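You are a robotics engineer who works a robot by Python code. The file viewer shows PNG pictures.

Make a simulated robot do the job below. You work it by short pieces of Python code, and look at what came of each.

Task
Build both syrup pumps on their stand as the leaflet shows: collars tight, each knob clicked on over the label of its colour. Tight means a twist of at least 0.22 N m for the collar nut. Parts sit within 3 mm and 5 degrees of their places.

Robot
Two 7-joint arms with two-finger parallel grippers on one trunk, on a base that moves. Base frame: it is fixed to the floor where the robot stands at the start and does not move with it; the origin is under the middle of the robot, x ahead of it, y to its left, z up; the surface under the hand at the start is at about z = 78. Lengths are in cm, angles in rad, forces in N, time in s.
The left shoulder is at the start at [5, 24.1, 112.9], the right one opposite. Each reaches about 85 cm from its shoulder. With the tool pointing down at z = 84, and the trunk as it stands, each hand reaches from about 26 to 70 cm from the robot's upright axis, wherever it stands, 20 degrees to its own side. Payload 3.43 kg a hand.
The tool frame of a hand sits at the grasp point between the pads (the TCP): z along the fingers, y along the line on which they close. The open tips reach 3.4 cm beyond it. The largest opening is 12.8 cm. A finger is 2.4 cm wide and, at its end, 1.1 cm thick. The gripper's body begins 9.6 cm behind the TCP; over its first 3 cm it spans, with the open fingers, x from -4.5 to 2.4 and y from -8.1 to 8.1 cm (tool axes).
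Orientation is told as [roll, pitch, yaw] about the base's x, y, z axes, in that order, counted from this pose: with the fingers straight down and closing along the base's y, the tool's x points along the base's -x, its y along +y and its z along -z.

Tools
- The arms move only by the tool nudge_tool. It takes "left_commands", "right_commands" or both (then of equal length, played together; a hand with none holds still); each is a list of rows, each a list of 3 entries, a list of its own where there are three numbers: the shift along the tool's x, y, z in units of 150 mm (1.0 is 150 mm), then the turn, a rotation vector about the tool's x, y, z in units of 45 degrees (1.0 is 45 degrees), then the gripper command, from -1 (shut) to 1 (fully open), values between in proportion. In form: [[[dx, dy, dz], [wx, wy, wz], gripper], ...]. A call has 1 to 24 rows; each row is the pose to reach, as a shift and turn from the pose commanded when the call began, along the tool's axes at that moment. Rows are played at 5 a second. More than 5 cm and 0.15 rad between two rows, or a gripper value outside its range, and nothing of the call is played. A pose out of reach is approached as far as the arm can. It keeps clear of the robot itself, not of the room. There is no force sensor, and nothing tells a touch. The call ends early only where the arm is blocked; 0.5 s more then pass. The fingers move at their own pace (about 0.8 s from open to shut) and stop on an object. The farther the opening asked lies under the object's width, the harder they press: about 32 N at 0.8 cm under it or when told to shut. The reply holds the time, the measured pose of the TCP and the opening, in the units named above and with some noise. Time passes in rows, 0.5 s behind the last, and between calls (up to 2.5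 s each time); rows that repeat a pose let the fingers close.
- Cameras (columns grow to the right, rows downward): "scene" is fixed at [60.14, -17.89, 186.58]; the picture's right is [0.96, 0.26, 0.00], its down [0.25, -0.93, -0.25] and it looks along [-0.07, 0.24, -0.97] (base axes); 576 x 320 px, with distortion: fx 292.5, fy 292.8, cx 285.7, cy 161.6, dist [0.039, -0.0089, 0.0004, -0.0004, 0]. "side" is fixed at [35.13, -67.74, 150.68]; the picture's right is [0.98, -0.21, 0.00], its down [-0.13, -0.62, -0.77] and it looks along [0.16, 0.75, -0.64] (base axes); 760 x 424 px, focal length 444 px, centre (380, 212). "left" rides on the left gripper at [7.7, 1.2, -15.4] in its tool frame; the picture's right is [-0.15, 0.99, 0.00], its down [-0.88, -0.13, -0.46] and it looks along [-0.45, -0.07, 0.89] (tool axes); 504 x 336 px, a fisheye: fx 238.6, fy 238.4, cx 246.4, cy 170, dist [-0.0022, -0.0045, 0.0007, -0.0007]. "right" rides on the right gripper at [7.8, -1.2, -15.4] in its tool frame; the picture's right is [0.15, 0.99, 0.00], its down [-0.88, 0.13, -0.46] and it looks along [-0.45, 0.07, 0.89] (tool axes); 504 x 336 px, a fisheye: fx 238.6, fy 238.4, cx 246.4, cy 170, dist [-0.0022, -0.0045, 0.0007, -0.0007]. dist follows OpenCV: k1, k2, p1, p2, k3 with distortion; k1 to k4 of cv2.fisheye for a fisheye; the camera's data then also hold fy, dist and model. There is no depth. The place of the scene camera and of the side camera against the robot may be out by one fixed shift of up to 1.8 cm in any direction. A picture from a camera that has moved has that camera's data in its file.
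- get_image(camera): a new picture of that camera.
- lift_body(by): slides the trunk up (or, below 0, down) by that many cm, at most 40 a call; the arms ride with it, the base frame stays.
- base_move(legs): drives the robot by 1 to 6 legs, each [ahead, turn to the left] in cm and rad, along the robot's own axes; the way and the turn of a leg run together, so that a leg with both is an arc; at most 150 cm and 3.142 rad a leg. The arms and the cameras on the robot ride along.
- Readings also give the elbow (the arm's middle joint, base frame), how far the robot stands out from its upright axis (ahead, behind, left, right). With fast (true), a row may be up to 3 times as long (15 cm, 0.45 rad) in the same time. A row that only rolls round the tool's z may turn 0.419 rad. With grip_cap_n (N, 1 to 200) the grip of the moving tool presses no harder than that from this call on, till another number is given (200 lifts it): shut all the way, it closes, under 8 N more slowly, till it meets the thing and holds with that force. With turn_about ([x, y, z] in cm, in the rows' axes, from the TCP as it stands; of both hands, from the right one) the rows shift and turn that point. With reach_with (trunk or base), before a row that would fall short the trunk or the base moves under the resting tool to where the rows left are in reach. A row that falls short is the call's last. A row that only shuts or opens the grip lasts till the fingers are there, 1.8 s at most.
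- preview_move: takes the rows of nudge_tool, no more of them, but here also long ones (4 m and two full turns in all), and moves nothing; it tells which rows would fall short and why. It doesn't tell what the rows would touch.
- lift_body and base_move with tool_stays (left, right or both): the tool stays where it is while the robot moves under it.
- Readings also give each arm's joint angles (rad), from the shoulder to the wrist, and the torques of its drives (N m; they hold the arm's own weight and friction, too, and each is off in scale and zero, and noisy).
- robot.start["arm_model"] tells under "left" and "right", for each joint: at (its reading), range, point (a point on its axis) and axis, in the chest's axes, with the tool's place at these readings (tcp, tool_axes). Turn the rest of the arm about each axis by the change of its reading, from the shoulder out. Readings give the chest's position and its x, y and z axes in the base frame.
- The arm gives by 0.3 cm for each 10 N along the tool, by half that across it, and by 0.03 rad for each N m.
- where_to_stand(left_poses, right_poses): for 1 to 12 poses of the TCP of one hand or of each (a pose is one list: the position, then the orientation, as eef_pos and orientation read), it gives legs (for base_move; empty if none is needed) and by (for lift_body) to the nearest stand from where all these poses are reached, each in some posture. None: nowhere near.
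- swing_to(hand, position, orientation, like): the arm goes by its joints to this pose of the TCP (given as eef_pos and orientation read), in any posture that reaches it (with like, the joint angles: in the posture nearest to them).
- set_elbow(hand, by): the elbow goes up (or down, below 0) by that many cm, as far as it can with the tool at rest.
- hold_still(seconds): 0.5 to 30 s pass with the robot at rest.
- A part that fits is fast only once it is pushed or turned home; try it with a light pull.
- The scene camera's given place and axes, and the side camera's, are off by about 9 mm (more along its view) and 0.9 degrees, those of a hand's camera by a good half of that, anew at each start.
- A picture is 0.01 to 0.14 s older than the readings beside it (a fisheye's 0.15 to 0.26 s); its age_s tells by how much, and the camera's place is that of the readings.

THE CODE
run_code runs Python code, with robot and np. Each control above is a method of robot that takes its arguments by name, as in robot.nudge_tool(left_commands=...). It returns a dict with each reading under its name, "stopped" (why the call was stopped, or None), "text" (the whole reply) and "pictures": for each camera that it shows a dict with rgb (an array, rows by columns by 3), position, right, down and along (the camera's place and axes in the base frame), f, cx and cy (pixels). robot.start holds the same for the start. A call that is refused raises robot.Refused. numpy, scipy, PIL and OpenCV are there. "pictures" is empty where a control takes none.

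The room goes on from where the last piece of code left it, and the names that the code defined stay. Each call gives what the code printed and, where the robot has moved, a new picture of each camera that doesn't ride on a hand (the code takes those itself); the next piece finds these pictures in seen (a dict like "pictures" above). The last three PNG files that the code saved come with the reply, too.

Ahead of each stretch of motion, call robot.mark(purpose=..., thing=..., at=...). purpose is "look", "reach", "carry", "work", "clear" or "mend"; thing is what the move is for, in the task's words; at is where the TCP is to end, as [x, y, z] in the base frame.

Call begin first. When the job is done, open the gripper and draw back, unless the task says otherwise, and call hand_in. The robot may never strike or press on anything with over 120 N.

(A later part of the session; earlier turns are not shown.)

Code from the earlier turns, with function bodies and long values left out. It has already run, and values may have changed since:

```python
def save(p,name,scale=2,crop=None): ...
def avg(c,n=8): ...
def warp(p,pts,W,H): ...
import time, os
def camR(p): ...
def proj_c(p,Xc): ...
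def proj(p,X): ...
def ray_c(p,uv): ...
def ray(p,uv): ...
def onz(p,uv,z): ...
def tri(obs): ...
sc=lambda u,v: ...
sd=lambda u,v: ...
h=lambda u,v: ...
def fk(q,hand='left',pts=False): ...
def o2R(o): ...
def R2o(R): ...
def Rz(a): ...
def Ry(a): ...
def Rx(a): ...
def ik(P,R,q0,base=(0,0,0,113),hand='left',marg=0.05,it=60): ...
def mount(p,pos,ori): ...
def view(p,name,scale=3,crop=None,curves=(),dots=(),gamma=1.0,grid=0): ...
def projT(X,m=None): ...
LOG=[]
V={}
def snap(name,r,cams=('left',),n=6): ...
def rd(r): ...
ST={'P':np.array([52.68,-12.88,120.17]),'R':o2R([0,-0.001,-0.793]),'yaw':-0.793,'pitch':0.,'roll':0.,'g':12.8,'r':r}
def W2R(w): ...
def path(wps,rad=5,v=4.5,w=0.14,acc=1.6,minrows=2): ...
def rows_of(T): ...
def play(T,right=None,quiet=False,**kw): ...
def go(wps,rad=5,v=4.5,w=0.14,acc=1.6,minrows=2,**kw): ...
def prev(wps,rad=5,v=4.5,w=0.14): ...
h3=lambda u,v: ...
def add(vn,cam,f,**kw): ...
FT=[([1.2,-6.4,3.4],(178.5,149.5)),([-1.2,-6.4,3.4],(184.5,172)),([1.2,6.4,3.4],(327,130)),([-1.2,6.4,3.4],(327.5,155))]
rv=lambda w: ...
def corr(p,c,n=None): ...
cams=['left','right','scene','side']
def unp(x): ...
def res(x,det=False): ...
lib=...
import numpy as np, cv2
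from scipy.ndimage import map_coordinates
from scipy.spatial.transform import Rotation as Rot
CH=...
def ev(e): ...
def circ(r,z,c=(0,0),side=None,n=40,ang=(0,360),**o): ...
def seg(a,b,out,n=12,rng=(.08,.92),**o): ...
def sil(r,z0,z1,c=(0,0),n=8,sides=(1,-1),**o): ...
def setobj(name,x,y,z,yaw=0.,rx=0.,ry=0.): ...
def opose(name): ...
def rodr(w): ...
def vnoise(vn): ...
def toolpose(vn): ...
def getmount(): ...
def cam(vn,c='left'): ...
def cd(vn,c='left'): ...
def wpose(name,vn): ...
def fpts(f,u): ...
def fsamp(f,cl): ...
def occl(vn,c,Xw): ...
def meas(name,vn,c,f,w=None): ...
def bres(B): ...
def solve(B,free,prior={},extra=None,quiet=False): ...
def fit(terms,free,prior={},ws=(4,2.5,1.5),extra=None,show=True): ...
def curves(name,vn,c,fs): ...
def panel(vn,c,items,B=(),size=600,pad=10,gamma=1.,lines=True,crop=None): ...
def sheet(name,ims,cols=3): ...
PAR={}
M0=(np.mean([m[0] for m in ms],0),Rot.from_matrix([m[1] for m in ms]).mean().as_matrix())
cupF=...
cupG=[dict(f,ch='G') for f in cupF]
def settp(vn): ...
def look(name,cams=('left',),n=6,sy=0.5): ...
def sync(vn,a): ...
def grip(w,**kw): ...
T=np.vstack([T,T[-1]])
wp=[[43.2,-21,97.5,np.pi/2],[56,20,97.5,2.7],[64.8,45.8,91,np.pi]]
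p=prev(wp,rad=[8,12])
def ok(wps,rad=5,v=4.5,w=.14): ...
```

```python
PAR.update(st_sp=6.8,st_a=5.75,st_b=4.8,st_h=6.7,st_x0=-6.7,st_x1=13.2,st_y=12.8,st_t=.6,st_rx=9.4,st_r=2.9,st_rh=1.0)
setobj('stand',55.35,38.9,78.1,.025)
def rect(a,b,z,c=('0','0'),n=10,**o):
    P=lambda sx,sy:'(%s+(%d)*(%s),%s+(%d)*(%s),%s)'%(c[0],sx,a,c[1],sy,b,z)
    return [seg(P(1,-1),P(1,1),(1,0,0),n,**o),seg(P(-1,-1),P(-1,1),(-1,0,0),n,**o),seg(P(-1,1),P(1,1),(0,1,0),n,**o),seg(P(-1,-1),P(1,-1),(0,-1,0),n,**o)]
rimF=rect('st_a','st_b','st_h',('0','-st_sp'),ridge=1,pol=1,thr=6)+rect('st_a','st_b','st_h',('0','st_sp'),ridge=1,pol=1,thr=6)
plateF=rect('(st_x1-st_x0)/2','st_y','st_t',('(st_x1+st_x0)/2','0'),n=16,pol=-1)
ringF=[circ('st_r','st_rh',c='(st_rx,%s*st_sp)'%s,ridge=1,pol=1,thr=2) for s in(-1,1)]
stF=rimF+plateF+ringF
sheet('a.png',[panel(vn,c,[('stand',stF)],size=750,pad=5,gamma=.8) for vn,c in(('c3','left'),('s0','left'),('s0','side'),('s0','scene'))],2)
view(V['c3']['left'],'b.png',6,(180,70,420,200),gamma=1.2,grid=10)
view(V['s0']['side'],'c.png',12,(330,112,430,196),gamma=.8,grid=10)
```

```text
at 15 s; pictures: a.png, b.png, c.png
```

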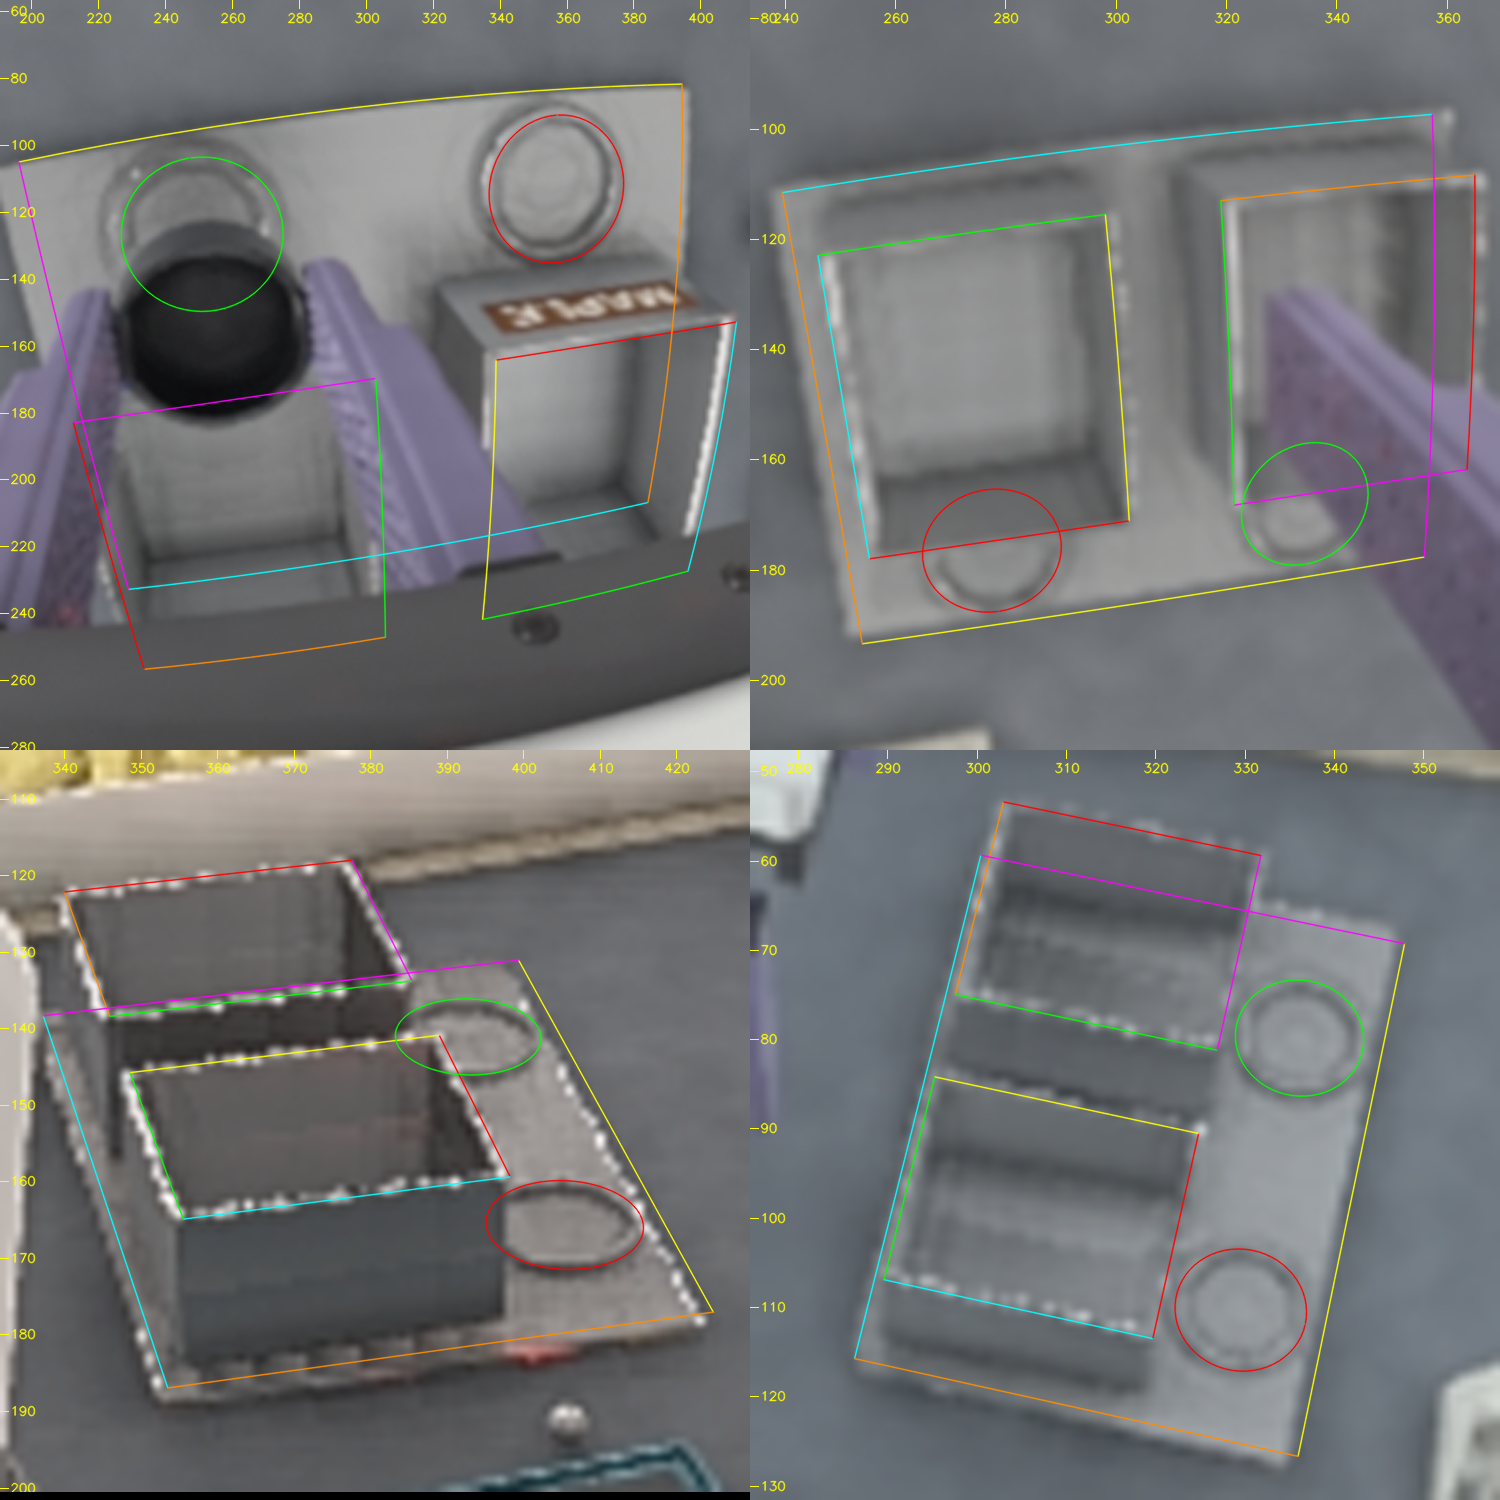

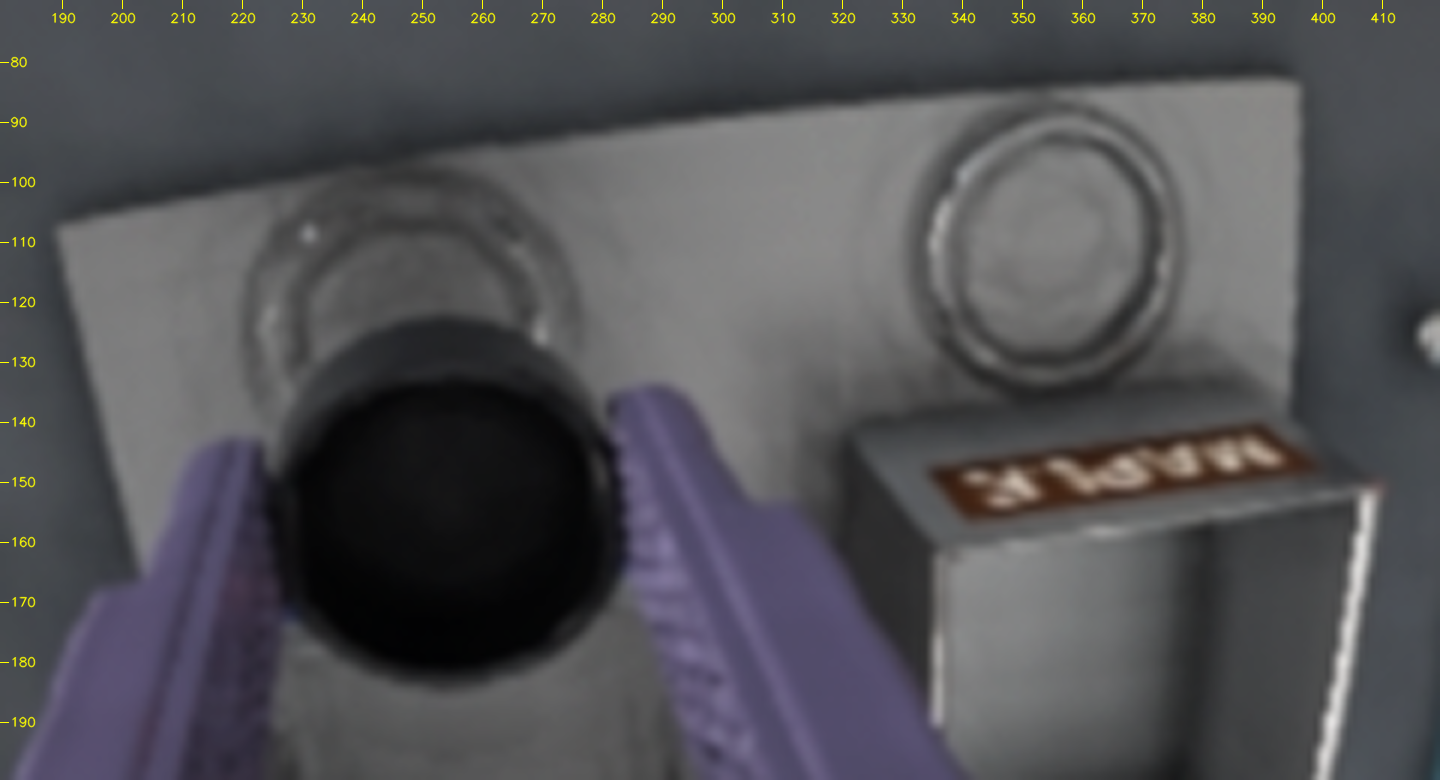

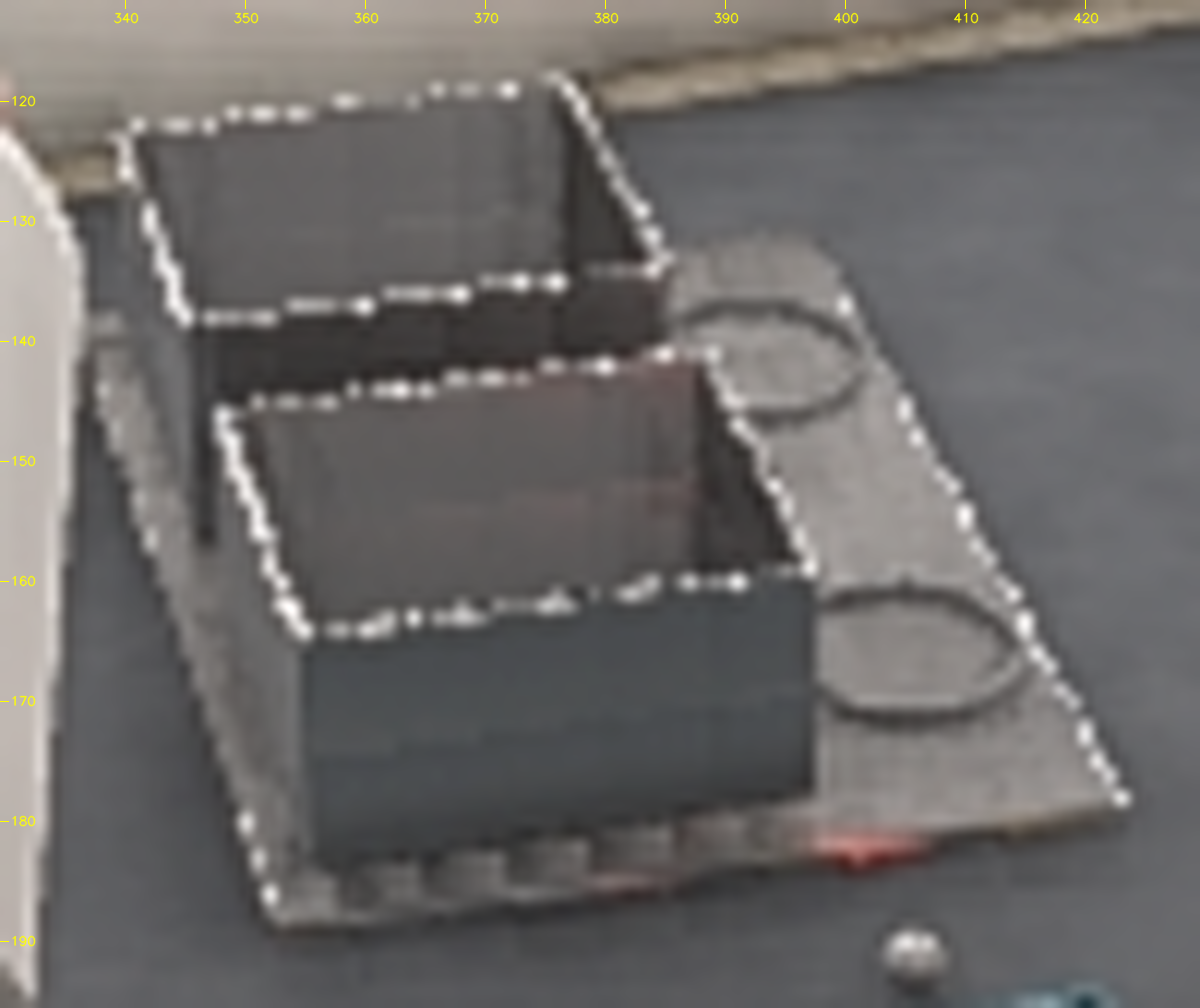

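```python
lib2=r'''
import re
_meas0=meas
def meas(name,vn,c,f,w=None):
    b=_meas0(name,vn,c,f,w)
    if b is None: return None
    p=V[vn][c]
    if '_chg' not in p: p['_chg']=np.asarray(p['rgb'],float)@np.array(CH['g'])
    a=b['uv']+1.8*b['n']; z=b['uv']-1.8*b['n']; G=p['_chg']
    ia=map_coordinates(G,[a[:,1],a[:,0]],order=1); iz=map_coordinates(G,[z[:,1],z[:,0]],order=1)
    b['con']=(ia-iz)/(ia+iz+20)*(0 if f.get('ridge') else 1)
    b['dep']=set(re.findall(r'[A-Za-z_][A-Za-z_0-9]*',' '.join(v for k,v in f.items() if isinstance(v,str) and k in('r','z','c','a','b','z0','z1'))))
    b['dep']|={name+'_'+k for k in('x','y','z','yaw','rx','ry')}|{'%s_c%d'%(c,i) for i in range(6)}|{c+'_bias'}
    if c=='left' or name[0]=='h': b['dep']|={'%s_n%d'%(vn,i) for i in range(6)}
    return b
_bres0=bres
def bres(B): return [e-PAR.get(b['c']+'_bias',0)*b['con']/b['sig'] for e,b in zip(_bres0(B),B)]
def solve(B,free,prior={},extra=None,iters=4):
    free=list(free); [PAR.setdefault(k,0.) for k in free]
    off=np.r_[0,np.cumsum([len(b['u']) for b in B])].astype(int); aff={k:[i for i,b in enumerate(B) if k in b['dep']] for k in free}
    for it in range(iters):
        E=bres(B); e=np.concatenate(E); J=np.zeros((len(e),len(free))); x0=extra() if extra else np.zeros(0); Jx=np.zeros((len(x0),len(free)))
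        for j,k in enumerate(free):
            PAR[k]+=1e-5
            for i,ee in zip(aff[k],bres([B[i] for i in aff[k]])): J[off[i]:off[i+1],j]=(ee-E[i])/1e-5
            if extra: Jx[:,j]=(extra()-x0)/1e-5
            PAR[k]-=1e-5
        pw=np.array([1/prior[k][1]**2 if k in prior else 0 for k in free]); pe=np.array([PAR[k]-prior[k][0] if k in prior else 0 for k in free])
        d=np.zeros(len(free))
        for _ in range(8):
            w=1/(1+(e+J@d)**2/2.25); H=J.T@(J*w[:,None])+Jx.T@Jx+np.diag(pw+.05)
            d=-np.linalg.solve(H,J.T@(w*e)+Jx.T@x0+pw*pe)
        for k,dd in zip(free,d): PAR[k]+=float(dd)
        if np.abs(d).max()<2e-3: break
    return dict(zip(free,np.sqrt(np.diag(np.linalg.inv(H)))))
def boxsil(name,vn,c,a,b,z0,z1,n=8,**o):
    p,Pc,Rc=cam(vn,c); P,R=wpose(name,vn); cl=R.T@(Pc-P); A,Bb=ev(a),ev(b)
    vis=[cl[0]>A,cl[0]<-A,cl[1]>Bb,cl[1]<-Bb]; top=rect(a,b,z1,n=n,**o); bot=rect(a,b,z0,n=n,**o)
    fs=[bot[i] if vis[i] else top[i] for i in range(4)]
    for sx,ix in((1,0),(-1,1)):
        for sy,iy in((1,2),(-1,3)):
            if vis[ix]!=vis[iy] and abs(ev(z1)-ev(z0))>2:
                fs.append(seg('(%d*(%s),%d*(%s),%s)'%(sx,a,sy,b,z0),'(%d*(%s),%d*(%s),%s)'%(sx,a,sy,b,z1),(sx,sy,0),n,**o))
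    return fs
def cyl(r,z0,z1,c=(0,0),n=32,ns=3,**o): return [circ(r,z1,c,'far',n,**o),circ(r,z0,c,'near',n,**o),sil(r,z0,z1,c,ns,**o)]
def K(name,ks='x y z'): return [name+'_'+k for k in ks.split()]
def NZ(vn): return ['%s_n%d'%(vn,i) for i in range(6)]
def NP(vn,s=.035,a=.0008): return {k:(0,s if i<3 else a) for i,k in enumerate(NZ(vn))}
'''
exec(lib); exec(lib2)
PAR.update(cup_r=2.48,cup_h=2.1,bar_r=1.15,bar_R=1.45,bar_ri=.85,bar_h=11.9,bar_t=.4,col_r=2.1,col_h=1.9,kn_r=1.45,kn_h=1.4,lid_a=5.5,lid_b=4.5,lid_z0=.6,lid_z=.9,st_x1=12.8,st_y=13.2,st_r=2.8,st_b=4.75)
setobj('stand',55.4,39.1,78.1,.025)
setobj('jarA',61.65,-12.7,78.4,.08); setobj('jarB',62.85,-24.65,78.4,.10)
setobj('barA',70.63,11.76,78.2); setobj('barB',40.53,-4.09,78.5)
setobj('colA',37.16,21.33,78.2); setobj('colB',38.8,7.58,78.5)
setobj('knBl',35.78,-21.66,78.2); setobj('knBr',35.13,-6.2,78.2)
setobj('lidA',59.3,12.0,78.4,.08); setobj('lidB',60.5,.1,78.4,.10)
barF=[circ('bar_R','bar_h',side='far',n=28,ch='y',pol=-1),circ('bar_ri','bar_h',n=20,pol=1),sil('bar_r',0,'bar_h-2.5',ch='y',pol=-1),circ('bar_r',0,side='near',n=16,ch='y',pol=-1)]
colF=[circ('col_r','col_h',n=28,ch='R',pol=-1)]
knBlF=cyl('kn_r',0,'kn_h',n=24,ns=2,ch='b',pol=-1); knBrF=cyl('kn_r',0,'kn_h',n=24,ns=2,ch='r',pol=-1)
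def allitems(vn,c):
    return [('jarA',boxsil('jarA',vn,c,'jar_a','jar_b','0','jar_h',pol=-1,thr=20)),('jarB',boxsil('jarB',vn,c,'jar_a','jar_b','0','jar_h',pol=-1,thr=20)),
      ('barA',barF),('barB',barF),('colA',colF),('colB',colF),('knBl',knBlF),('knBr',knBrF),
      ('lidA',rect('lid_a','lid_b','lid_z',ch='teal',pol=1)),('lidB',rect('lid_a','lid_b','lid_z',ch='teal',pol=1))]
sheet('a.png',[panel('s0','right',allitems('s0','right'),size=800,crop=(100,50,400,280)),panel('s2','side',allitems('s2','side'),size=800,crop=(290,150,540,400)),panel('s2','left',allitems('s2','left'),size=800,crop=(150,0,410,260)),panel('s0','scene',allitems('s0','scene'),size=800,crop=(200,100,380,280))],2)
```

```text
at 15 s; pictures: a.png
```

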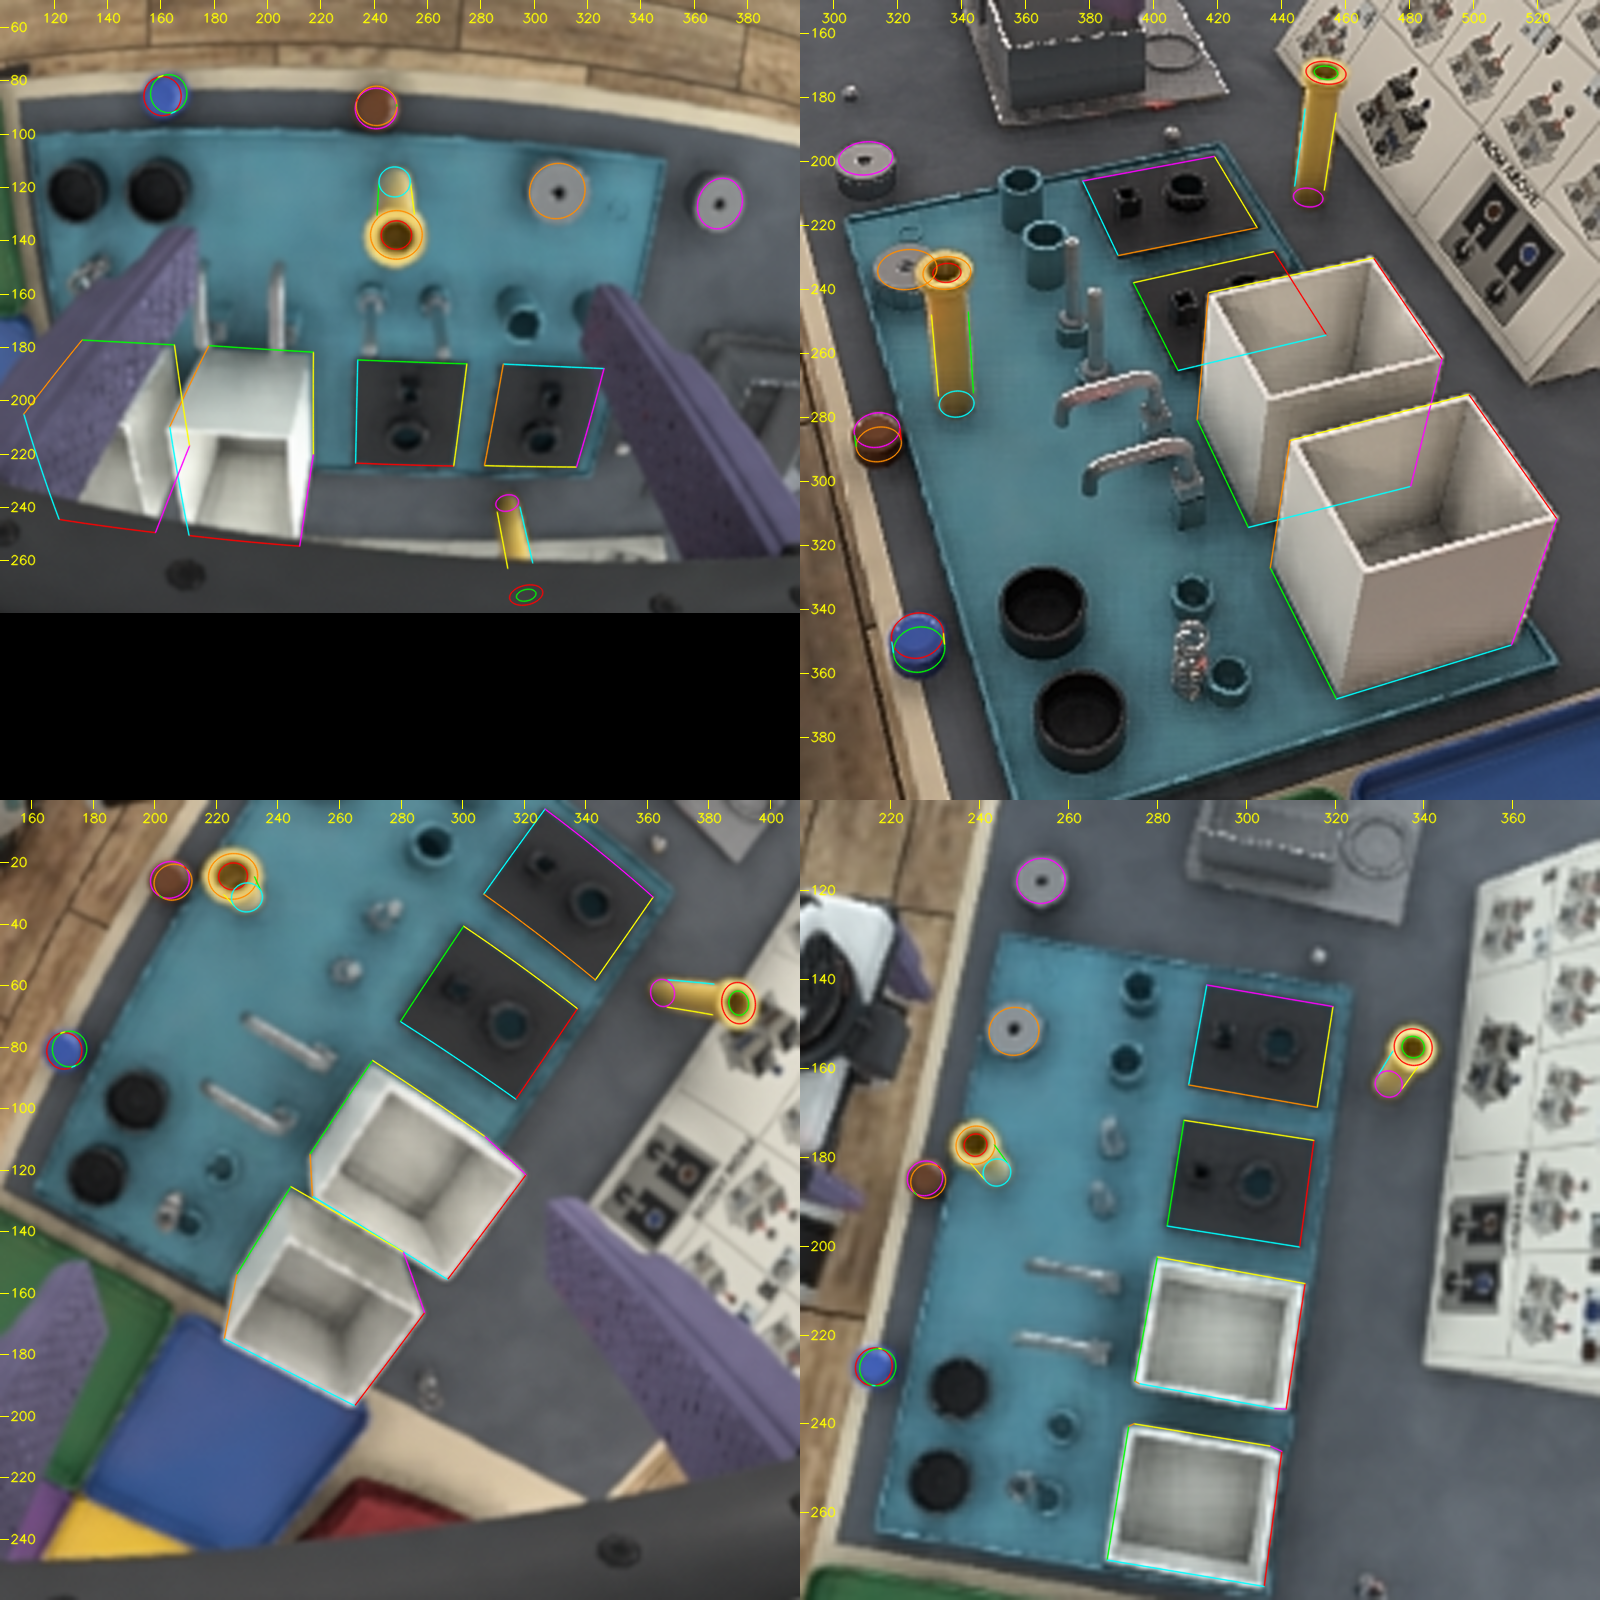

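```python
PAR.update(bar_R=1.7,bar_r=1.2,bar_ri=.9,col_r=2.2,col_h=2.0,kn_r=1.5,kn_h=1.5)
setobj('hcup',0.15,0,-4.5)
def ftres():
    m=getmount(); return np.concatenate([(projT(Xt,m)[0]-uv)/1.5 for Xt,uv in FT])
def calprior():
    pr={}
    for c,s in zip(cams,[[.4,.4,.5,.007,.007,.007]]*2+[[.9,.9,1.3,.012,.012,.012]]*2):
        for i in range(6): pr['%s_c%d'%(c,i)]=(0,s[i])
        pr[c+'_bias']=(0,.7)
    return pr
GT=[]
for vn,c in [('s0','left'),('s1','left'),('s2','left'),('c1','left'),('c2','left'),('c3','left'),('s0','right'),('s0','scene'),('s2','side')]:
    for name,fs in allitems(vn,c):
        if c=='side' and name in('lidB','colB'): continue
        if vn in('c1','c2') and name[:3] in('lid','col'): continue
        if vn=='c3' and name not in('lidA','lidB','barA'): continue
        GT.append((name,vn,c,fs))
    if vn!='c3':
        GT.append(('cupB',vn,c,cupG))
        if vn!='c2': GT.append(('cupA',vn,c,cupG))
GT+=[('stand','s0','left',rimF+plateF),('stand','s1','left',rimF+plateF),('stand','c3','left',rimF[:4]+[plateF[0],plateF[2],dict(plateF[3],rng=(.65,.95),n=6),ringF[0],dict(ringF[1],ang=(-90,90),n=20)]),('stand','s0','scene',rimF),('stand','s0','side',rimF)]
GT+=[('hcup','c2','left',cupG),('hcup','c3','left',cupG)]
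objs=['jarA','jarB','lidA','lidB','stand']; robj=['barA','barB','colA','colB','knBl','knBr','cupA','cupB']
shape='cup_r cup_h bar_r bar_R bar_ri bar_h col_r col_h kn_r kn_h lid_a lid_b lid_z jar_a jar_b jar_h st_sp st_a st_b st_h st_x0 st_x1 st_y st_t st_rx st_r st_rh'.split()
gviews=['s0','s1','s2','c1','c2','c3']
free=[k for o in objs for k in K(o,'x y z yaw')]+[k for o in robj for k in K(o)]+K('hcup')+shape+list(calprior())+[k for v in gviews for k in NZ(v)]+['ztab','dtray']
PAR.update(ztab=78.1,dtray=.3)
def zres():
    e=[(PAR[o+'_z']-PAR['ztab'])/.02 for o in('stand','barA','colA','knBl','knBr')]+[(PAR[o+'_z']-PAR['ztab']-PAR['dtray'])/.02 for o in('jarA','jarB','lidA','lidB','barB','colB','cupA','cupB')]
    e+=[PAR['hcup_y']/.03,(PAR['hcup_z']+toolpose('c2')[0][2]-PAR['cupA_z'])/.05]
    return np.r_[e,ftres()]
pr=calprior(); [pr.update(NP(v)) for v in gviews]; pr.update(st_rh=(.7,.3),st_t=(.4,.3))
t0=time.time(); GB=fit(GT,free,pr,ws=(3,2,1.5),extra=zres); print(time.time()-t0)
print(getmount()[0],ftres()*1.5)
for v in gviews: print(v,vnoise(v).round(4))
sheet('a.png',[panel(vn,c,[('stand',stF)],GB,size=750,pad=5,gamma=.8) for vn,c in(('c3','left'),('s0','left'))]+[panel('c1','left',allitems('c1','left')+[('cupA',cupF),('cupB',cupF)],GB,size=750,crop=(10,0,340,330)),panel('s2','left',allitems('s2','left'),GB,size=750,crop=(150,0,410,260))],2)
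```

```text
n 3414 mad 0.21 jarA_x=61.758(0.025) jarA_y=-12.854(0.025) jarA_z=78.802(0.132) jarA_yaw=0.092(0.002) jarB_x=62.842(0.030) jarB_y=-24.808(0.030) jarB_z=78.812(0.132) jarB_yaw=0.091(0.002) lidA_x=59.463(0.022) lidA_y=11.985(0.022) lidA_z=78.786(0.132) lidA_yaw=0.091(0.002) lidB_x=60.544(0.024) lidB_y=0.037(0.024) lidB_z=78.798(0.133) lidB_yaw=0.094(0.003) stand_x=55.482(0.026) stand_y=39.214(0.024) stand_z=78.149(0.133) stand_yaw=0.022(0.001) barA_x=70.747(0.024) barA_y=11.667(0.023) barA_z=78.175(0.132) barB_x=40.577(0.021) barB_y=-4.048(0.023) barB_z=78.810(0.131) colA_x=37.232(0.024) colA_y=21.487(0.025) colA_z=78.141(0.132) colB_x=38.854(0.023) colB_y=7.738(0.025) colB_z=78.798(0.132) knBl_x=35.733(0.029) knBl_y=-21.682(0.029) knBl_z=78.144(0.132) knBr_x=35.255(0.025) knBr_y=-6.167(0.026) knBr_z=78.127(0.132) cupA_x=42.972(0.027) cupA_y=-21.615(0.028) cupA_z=78.751(0.132) cupB_x=43.610(0.030) cupB_y=-28.600(0.030) cupB_z=78.779(0.132) hcup_x=0.071(0.027) hcup_y=0.047(0.018) hcup_z=-3.978(0.135) cup_r=2.498(0.005) cup_h=1.732(0.028) bar_r=1.194(0.006) bar_R=1.673(0.009) bar_ri=1.043(0.008) bar_h=11.969(0.022) col_r=2.285(0.007) col_h=1.929(0.034) kn_r=1.548(0.006) kn_h=1.456(0.032) lid_a=5.739(0.008) lid_b=4.755(0.008) lid_z=0.489(0.031) jar_a=5.475(0.008) jar_b=4.463(0.006) jar_h=11.212(0.020) st_sp=6.792(0.010) st_a=5.790(0.010) st_b=4.767(0.009) st_h=6.654(0.038) st_x0=-6.930(0.019) st_x1=12.776(0.019) st_y=13.499(0.018) st_t=0.281(0.049) st_rx=9.516(0.022) st_r=2.721(0.009) st_rh=1.203(0.053) left_c0=-0.617(0.026) left_c1=0.032(0.061) left_c2=0.050(0.119) left_c3=0.002(0.001) left_c4=0.005(0.001) left_c5=-0.006(0.001) left_bias=0.950(0.055) right_c0=-0.208(0.050) right_c1=-0.363(0.076) right_c2=0.334(0.120) right_c3=0.004(0.001) right_c4=0.001(0.001) right_c5=0.000(0.001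) right_bias=1.111(0.079) scene_c0=-0.177(0.157) scene_c1=0.832(0.143) scene_c2=0.222(0.143) scene_c3=-0.005(0.001) scene_c4=0.006(0.001) scene_c5=0.009(0.001) scene_bias=0.704(0.057) side_c0=0.175(0.081) side_c1=1.063(0.119) side_c2=0.773(0.109) side_c3=-0.007(0.001) side_c4=0.006(0.001) side_c5=0.005(0.001) side_bias=0.351(0.071) ztab=78.147(0.132) dtray=0.645(0.023)
24.90701913833618
[  7.796   0.502 -15.423] [-0.14  -0.64   0.468  1.009 -1.443 -0.346 -1.708  0.188]
s0 [-0.021  0.054  0.001 -0.     0.001  0.002]
s1 [ 0.053  0.016 -0.038 -0.     0.     0.002]
s2 [-0.03   0.012  0.031  0.001 -0.     0.001]
c1 [-0.039 -0.061  0.038  0.001  0.    -0.005]
c2 [ 0.066  0.029 -0.057  0.    -0.     0.   ]
c3 [-0.028 -0.046  0.029 -0.     0.001  0.   ]
at 15 s; pictures: a.png
```

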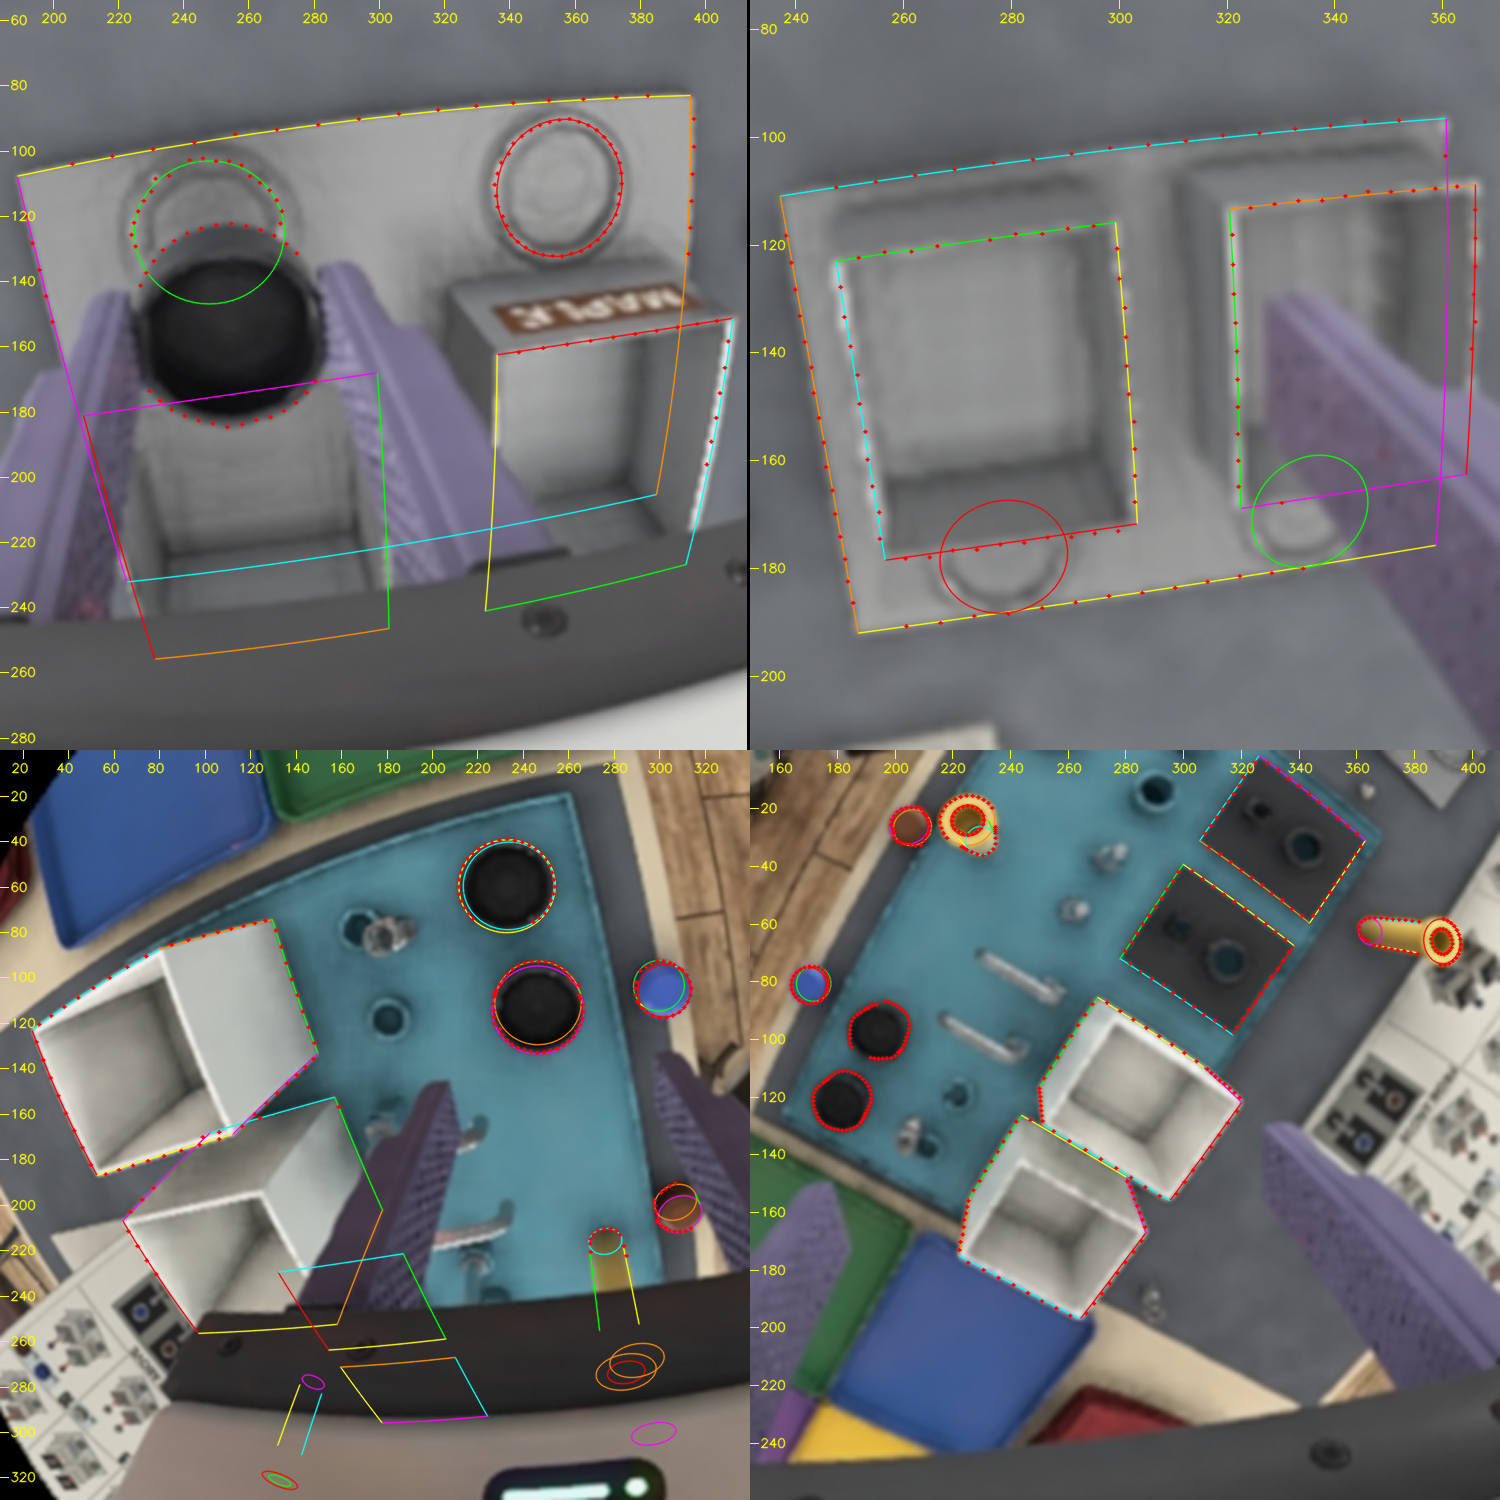

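```python
p=avg('left'); q=V['c3']['left']
print(p['position'],q['position'],p['along'],q['along'],p['age_s'])
def flow(p,q):
    a=cv2.cvtColor(p['rgb'],cv2.COLOR_RGB2GRAY); b=cv2.cvtColor(q['rgb'],cv2.COLOR_RGB2GRAY)
    k=cv2.goodFeaturesToTrack(a[:230],40,.02,10); k2,s,e=cv2.calcOpticalFlowPyrLK(a,b,k,None); d=(k2-k)[:,0]
    return np.median(d,0),np.percentile(np.abs(d),80,axis=0)
print(flow(q,p))
for t,r in LOG: print(t.round(3),np.array(r['left_eef_pos'])-t[:3])
```

```text
[ 72.63  44.67 106.49] [ 72.63  44.67 106.49] [-0.45   0.067 -0.891] [-0.45   0.067 -0.891] 0.187
(array([-0.002, -0.002], dtype=float32), array([0.025, 0.028], dtype=float32))
[ 42.7   -20.7    94.      1.571   0.      7.5     0.   ] [-0.14 -0.02  0.06]
[ 42.96  -21.63   82.7     1.571   0.      3.5     0.   ] [-0.05 -0.22  0.22]
[64.8   45.8   91.     3.142  0.     3.5    0.   ] [0.19 0.07 0.18]
at 15 s; pictures: none, as the robot has not moved
```

```python
def stpt(x,y,z=0):
    P,R=opose('stand'); return P+R@np.array([x,y,z])
def locate(vn,items,held=(),hfree=(),hprior={},ws=(3,2,1.5),s=.04,a=.001,show=False):
    B=fit([(n,vn,'left',f) for n,f in list(items)+list(held)],NZ(vn)+list(hfree),{**NP(vn,s,a),**hprior},ws=ws,show=show)
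    e=np.concatenate([r*b['sig'] for r,b in zip(bres(B),B)])
    print('locate',vn,'n',len(e),'mad %.2f'%(np.median(np.abs(e))*1.48),'noise',vnoise(vn).round(4),{k:round(PAR[k],3) for k in hfree}); return B
ringB=stpt(PAR['st_rx'],PAR['st_sp'],.6); ringA=stpt(PAR['st_rx'],-PAR['st_sp'],.6); print(ringA,ringB)
r=go([[64.92,46.26,84.1]],v=3,acc=2.2); look('c4',sy=0)
stC=rimF[:4]+[plateF[0],plateF[2],dict(plateF[3],rng=(.65,.95),n=6),ringF[0]]
B=locate('c4',[('stand',stC)],[('hcup',cupG)],K('hcup','x y'))
print(wpose('hcup','c4')[0]-ringB)
sheet('a.png',[panel('c4','left',[('stand',stF),('hcup',cupF)],B,size=1000,crop=(160,50,460,350),gamma=.8)])
```

```text
[65.143 32.63  78.749] [64.849 46.211 78.749]
rows 5 cmd [64.92  46.26  84.1    3.142  0.     3.5    0.   ] dev [0.03 0.16 0.06] [ 0.     0.001 -0.004]
t 16.5 stopped None pos [64.95, 46.42, 84.16] ori [0.0, -0.001, 3.138] grip 4.74 
 q [2.173, 1.93, -2.309, 0.869, -1.62, 1.314, -0.187] tq [0.35, -10.51, 4.52, 1.05, 0.05, -0.1, -0.13] elb [36.42, 38.92, 115.3] chest [-0.03, 0.05, 121.91] base [0.15, 0.01, -0.796]
c4 pose [64.92 46.35 84.12] [-0.    -0.001  3.139] dev [0.   0.09 0.02] [ 0.     0.001 -0.003]
locate c4 n 93 mad 0.24 noise [ 0.122 -0.011  0.058  0.    -0.     0.001] {'hcup_x': 0.092, 'hcup_y': 0.028}
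[0.104 0.099 1.453]
at 16 s; pictures: scene, side, a.png
```

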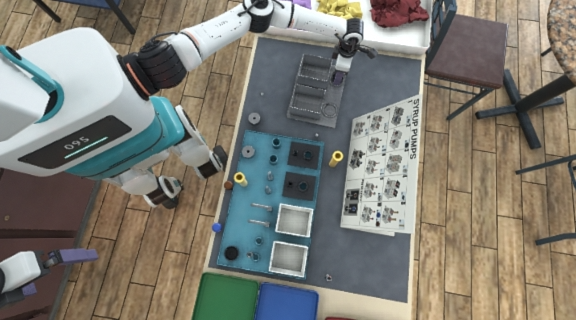

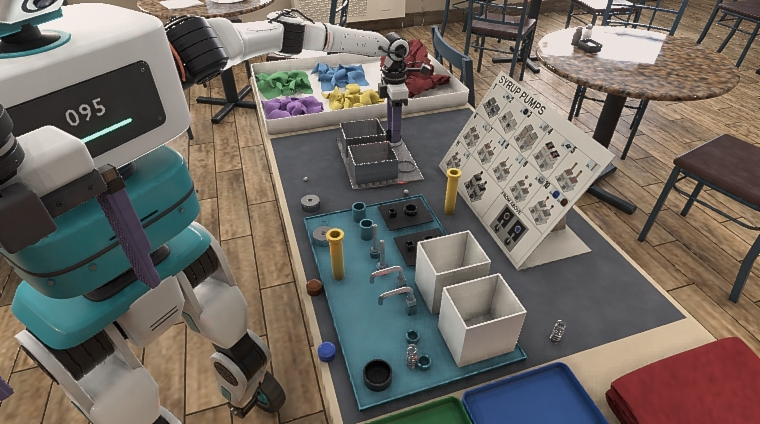

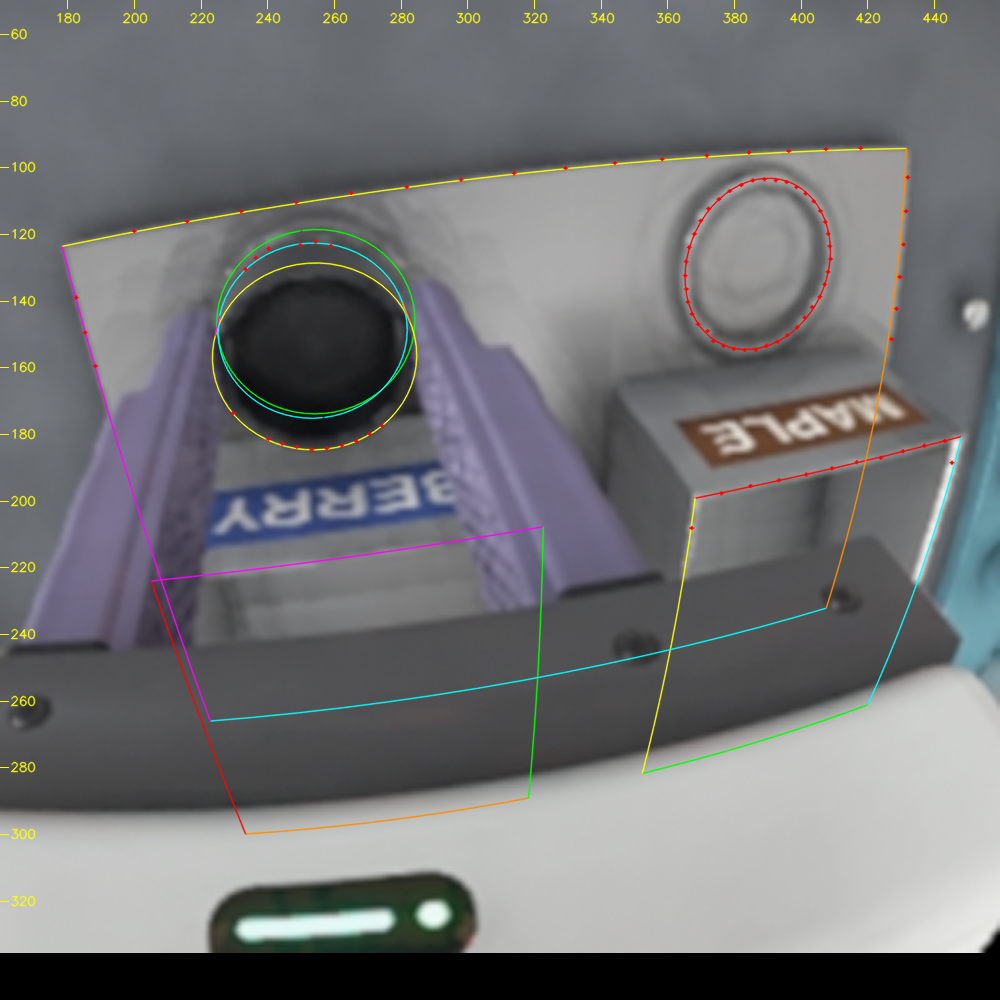

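```python
def rel(dx=0,dy=0,dz=0,dyaw=0,g=None): return [ST['P'][0]+dx,ST['P'][1]+dy,ST['P'][2]+dz,ST['yaw']+dyaw,ST['pitch'],ST['g'] if g is None else g]
r=go([rel(-.1,-.11,-.4),rel(-.1,-.11,-1.3)],rad=.3,v=.6); look('c5',sy=0)
B=locate('c5',[('stand',stC)],[('hcup',cupG)],K('hcup','x y')); print(wpose('hcup','c5')[0]-ringB)
if V['c5']['TP'][0][2]-ST['P'][2]<.25:
    robot.mark(purpose='clear',thing='drip cup',at=[64.8,46.1,92])
    r=grip(6.8); look('c6',sy=0)
    setobj('cup1',*ringB)
    sheet('a.png',[panel(v,'left',[('stand',ringF[1:]),('cup1',cupF)],size=600,pad=20,gamma=.6,lines=l) for v in('c5','c6') for l in(0,1)],2)
```

```text
rows 5 cmd [64.82  46.15  82.8    3.142  0.     3.5    0.   ] dev [-0.03  0.05  0.18] [ 0.002  0.001 -0.004]
t 17.7 stopped None pos [64.79, 46.2, 82.98] ori [-0.002, -0.001, 3.138] grip 4.74 
 q [2.234, 1.937, -2.372, 0.855, -1.632, 1.299, -0.19] tq [0.2, -9.05, 3.44, 1.7, 0.21, -0.22, -0.12] elb [37.06, 38.68, 114.63] chest [-0.06, -0.04, 121.99] base [0.15, 0.01, -0.796]
c5 pose [64.77 46.16 82.97] [-0.001 -0.001  3.138] dev [-0.05  0.01  0.17] [ 0.001  0.001 -0.004]
locate c5 n 89 mad 0.32 noise [0.079 0.041 0.091 0.    0.    0.001] {'hcup_x': 0.094, 'hcup_y': 0.059}
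[-0.1   -0.061  0.333]
t 18.2 stopped None pos [64.74, 46.1, 82.74] ori [0.001, -0.003, 3.138] grip 6.78 
 q [2.239, 1.937, -2.382, 0.855, -1.63, 1.293, -0.192] tq [0.14, -10.42, 4.9, 1.57, -0.05, -0.08, -0.02] elb [37.0, 38.52, 114.62] chest [0.12, -0.02, 121.98] base [0.16, 0.01, -0.796]
c6 pose [64.77 46.12 82.72] [-0.    -0.002  3.137] dev [-0.05 -0.03 -0.08] [ 0.     0.002 -0.005]
at 18 s; pictures: scene, side, a.png
```

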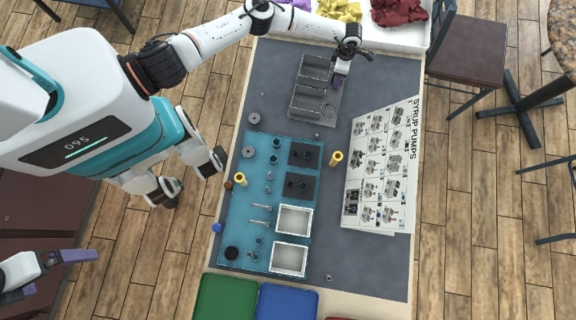

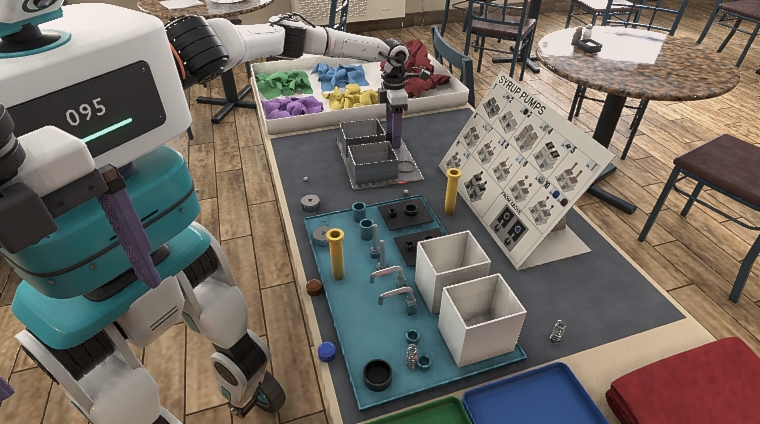

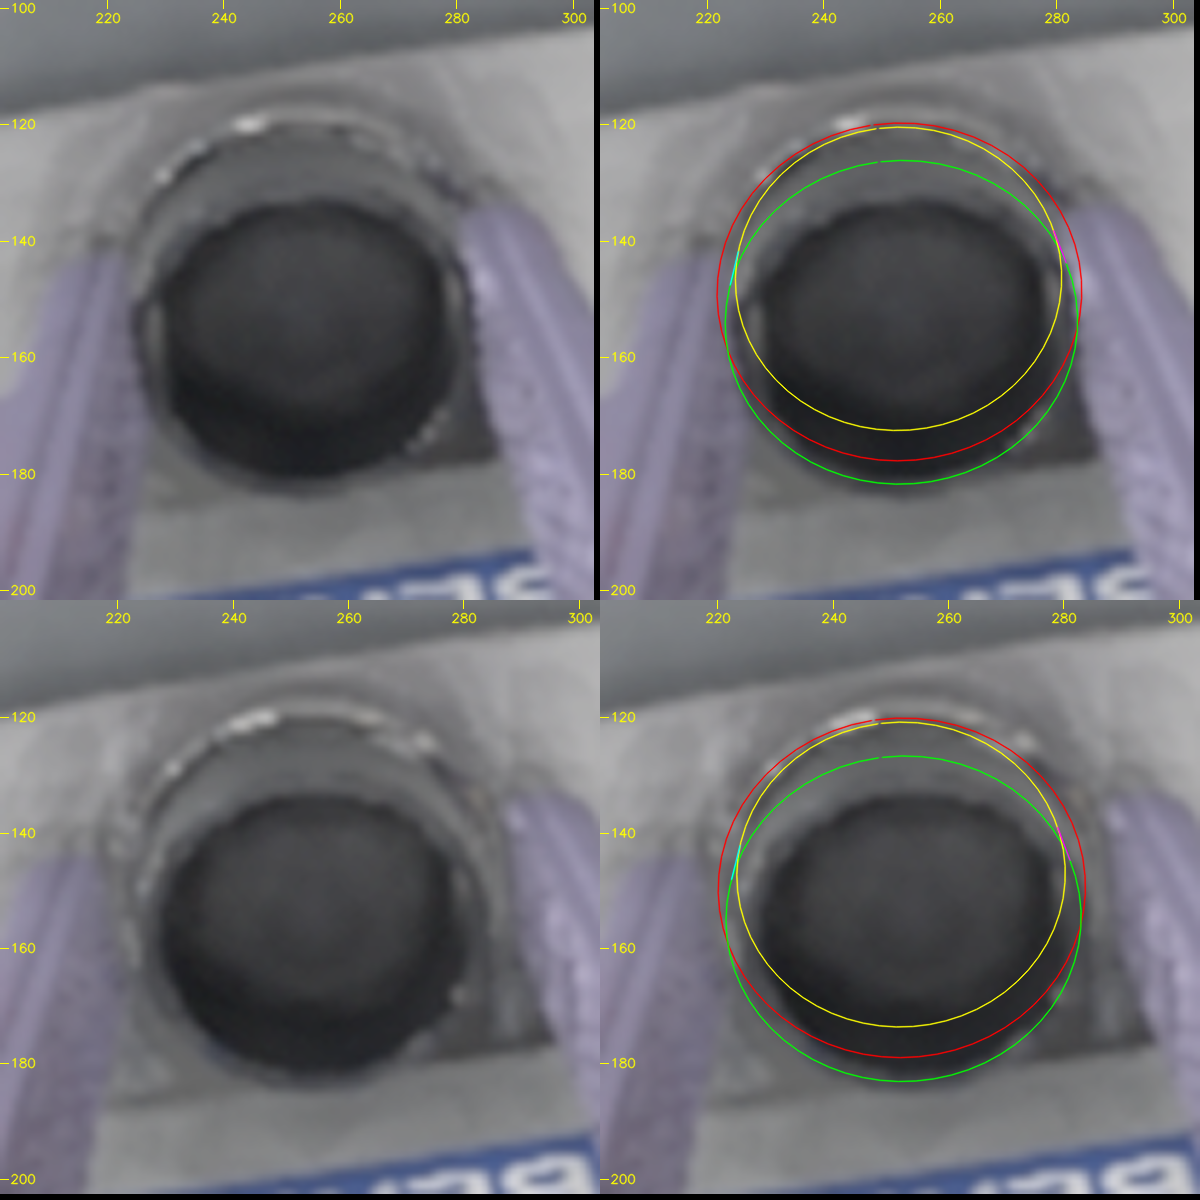

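```python
def relook(name,cams=('left',),n=6):
    # a new still picture at rest: keeps the readings, takes the camera's fresh place
    old=V[name]['left']['position']; look(name,cams,n,sy=0); print(' cam moved',V[name]['left']['position']-old)
look('c7',('left','side','scene'),sy=0); print(V['c7']['left']['position'],V['c6']['left']['position'])
B=locate('c7',[('stand',stC)])
PAR['cup_ri']=2.25
cupI=[circ('cup_ri','cup_h',n=40,ang=(-100,100),pol=1,thr=2),circ('cup_r','cup_h',n=20,ang=(130,230),pol=1)]
sheet('a.png',[panel('c7','left',[('stand',ringF[1:]),('cup1',cupF)],size=600,pad=20,gamma=.6,lines=l) for l in(0,1)]+[panel('c7',c,[('stand',ringF[1:]),('cup1',cupF)],size=600,pad=10,gamma=.6,lines=0) for c in('side','scene')],2)
```

```text
c7 pose [64.77 46.12 82.72] [-0.    -0.002  3.137] dev [-0.05 -0.03 -0.08] [ 0.     0.002 -0.005]
[72.57 44.97 98.14] [72.57 44.97 98.14]
locate c7 n 73 mad 0.32 noise [ 0.045  0.044  0.136 -0.001 -0.     0.   ] {}
at 18 s; pictures: a.png
```

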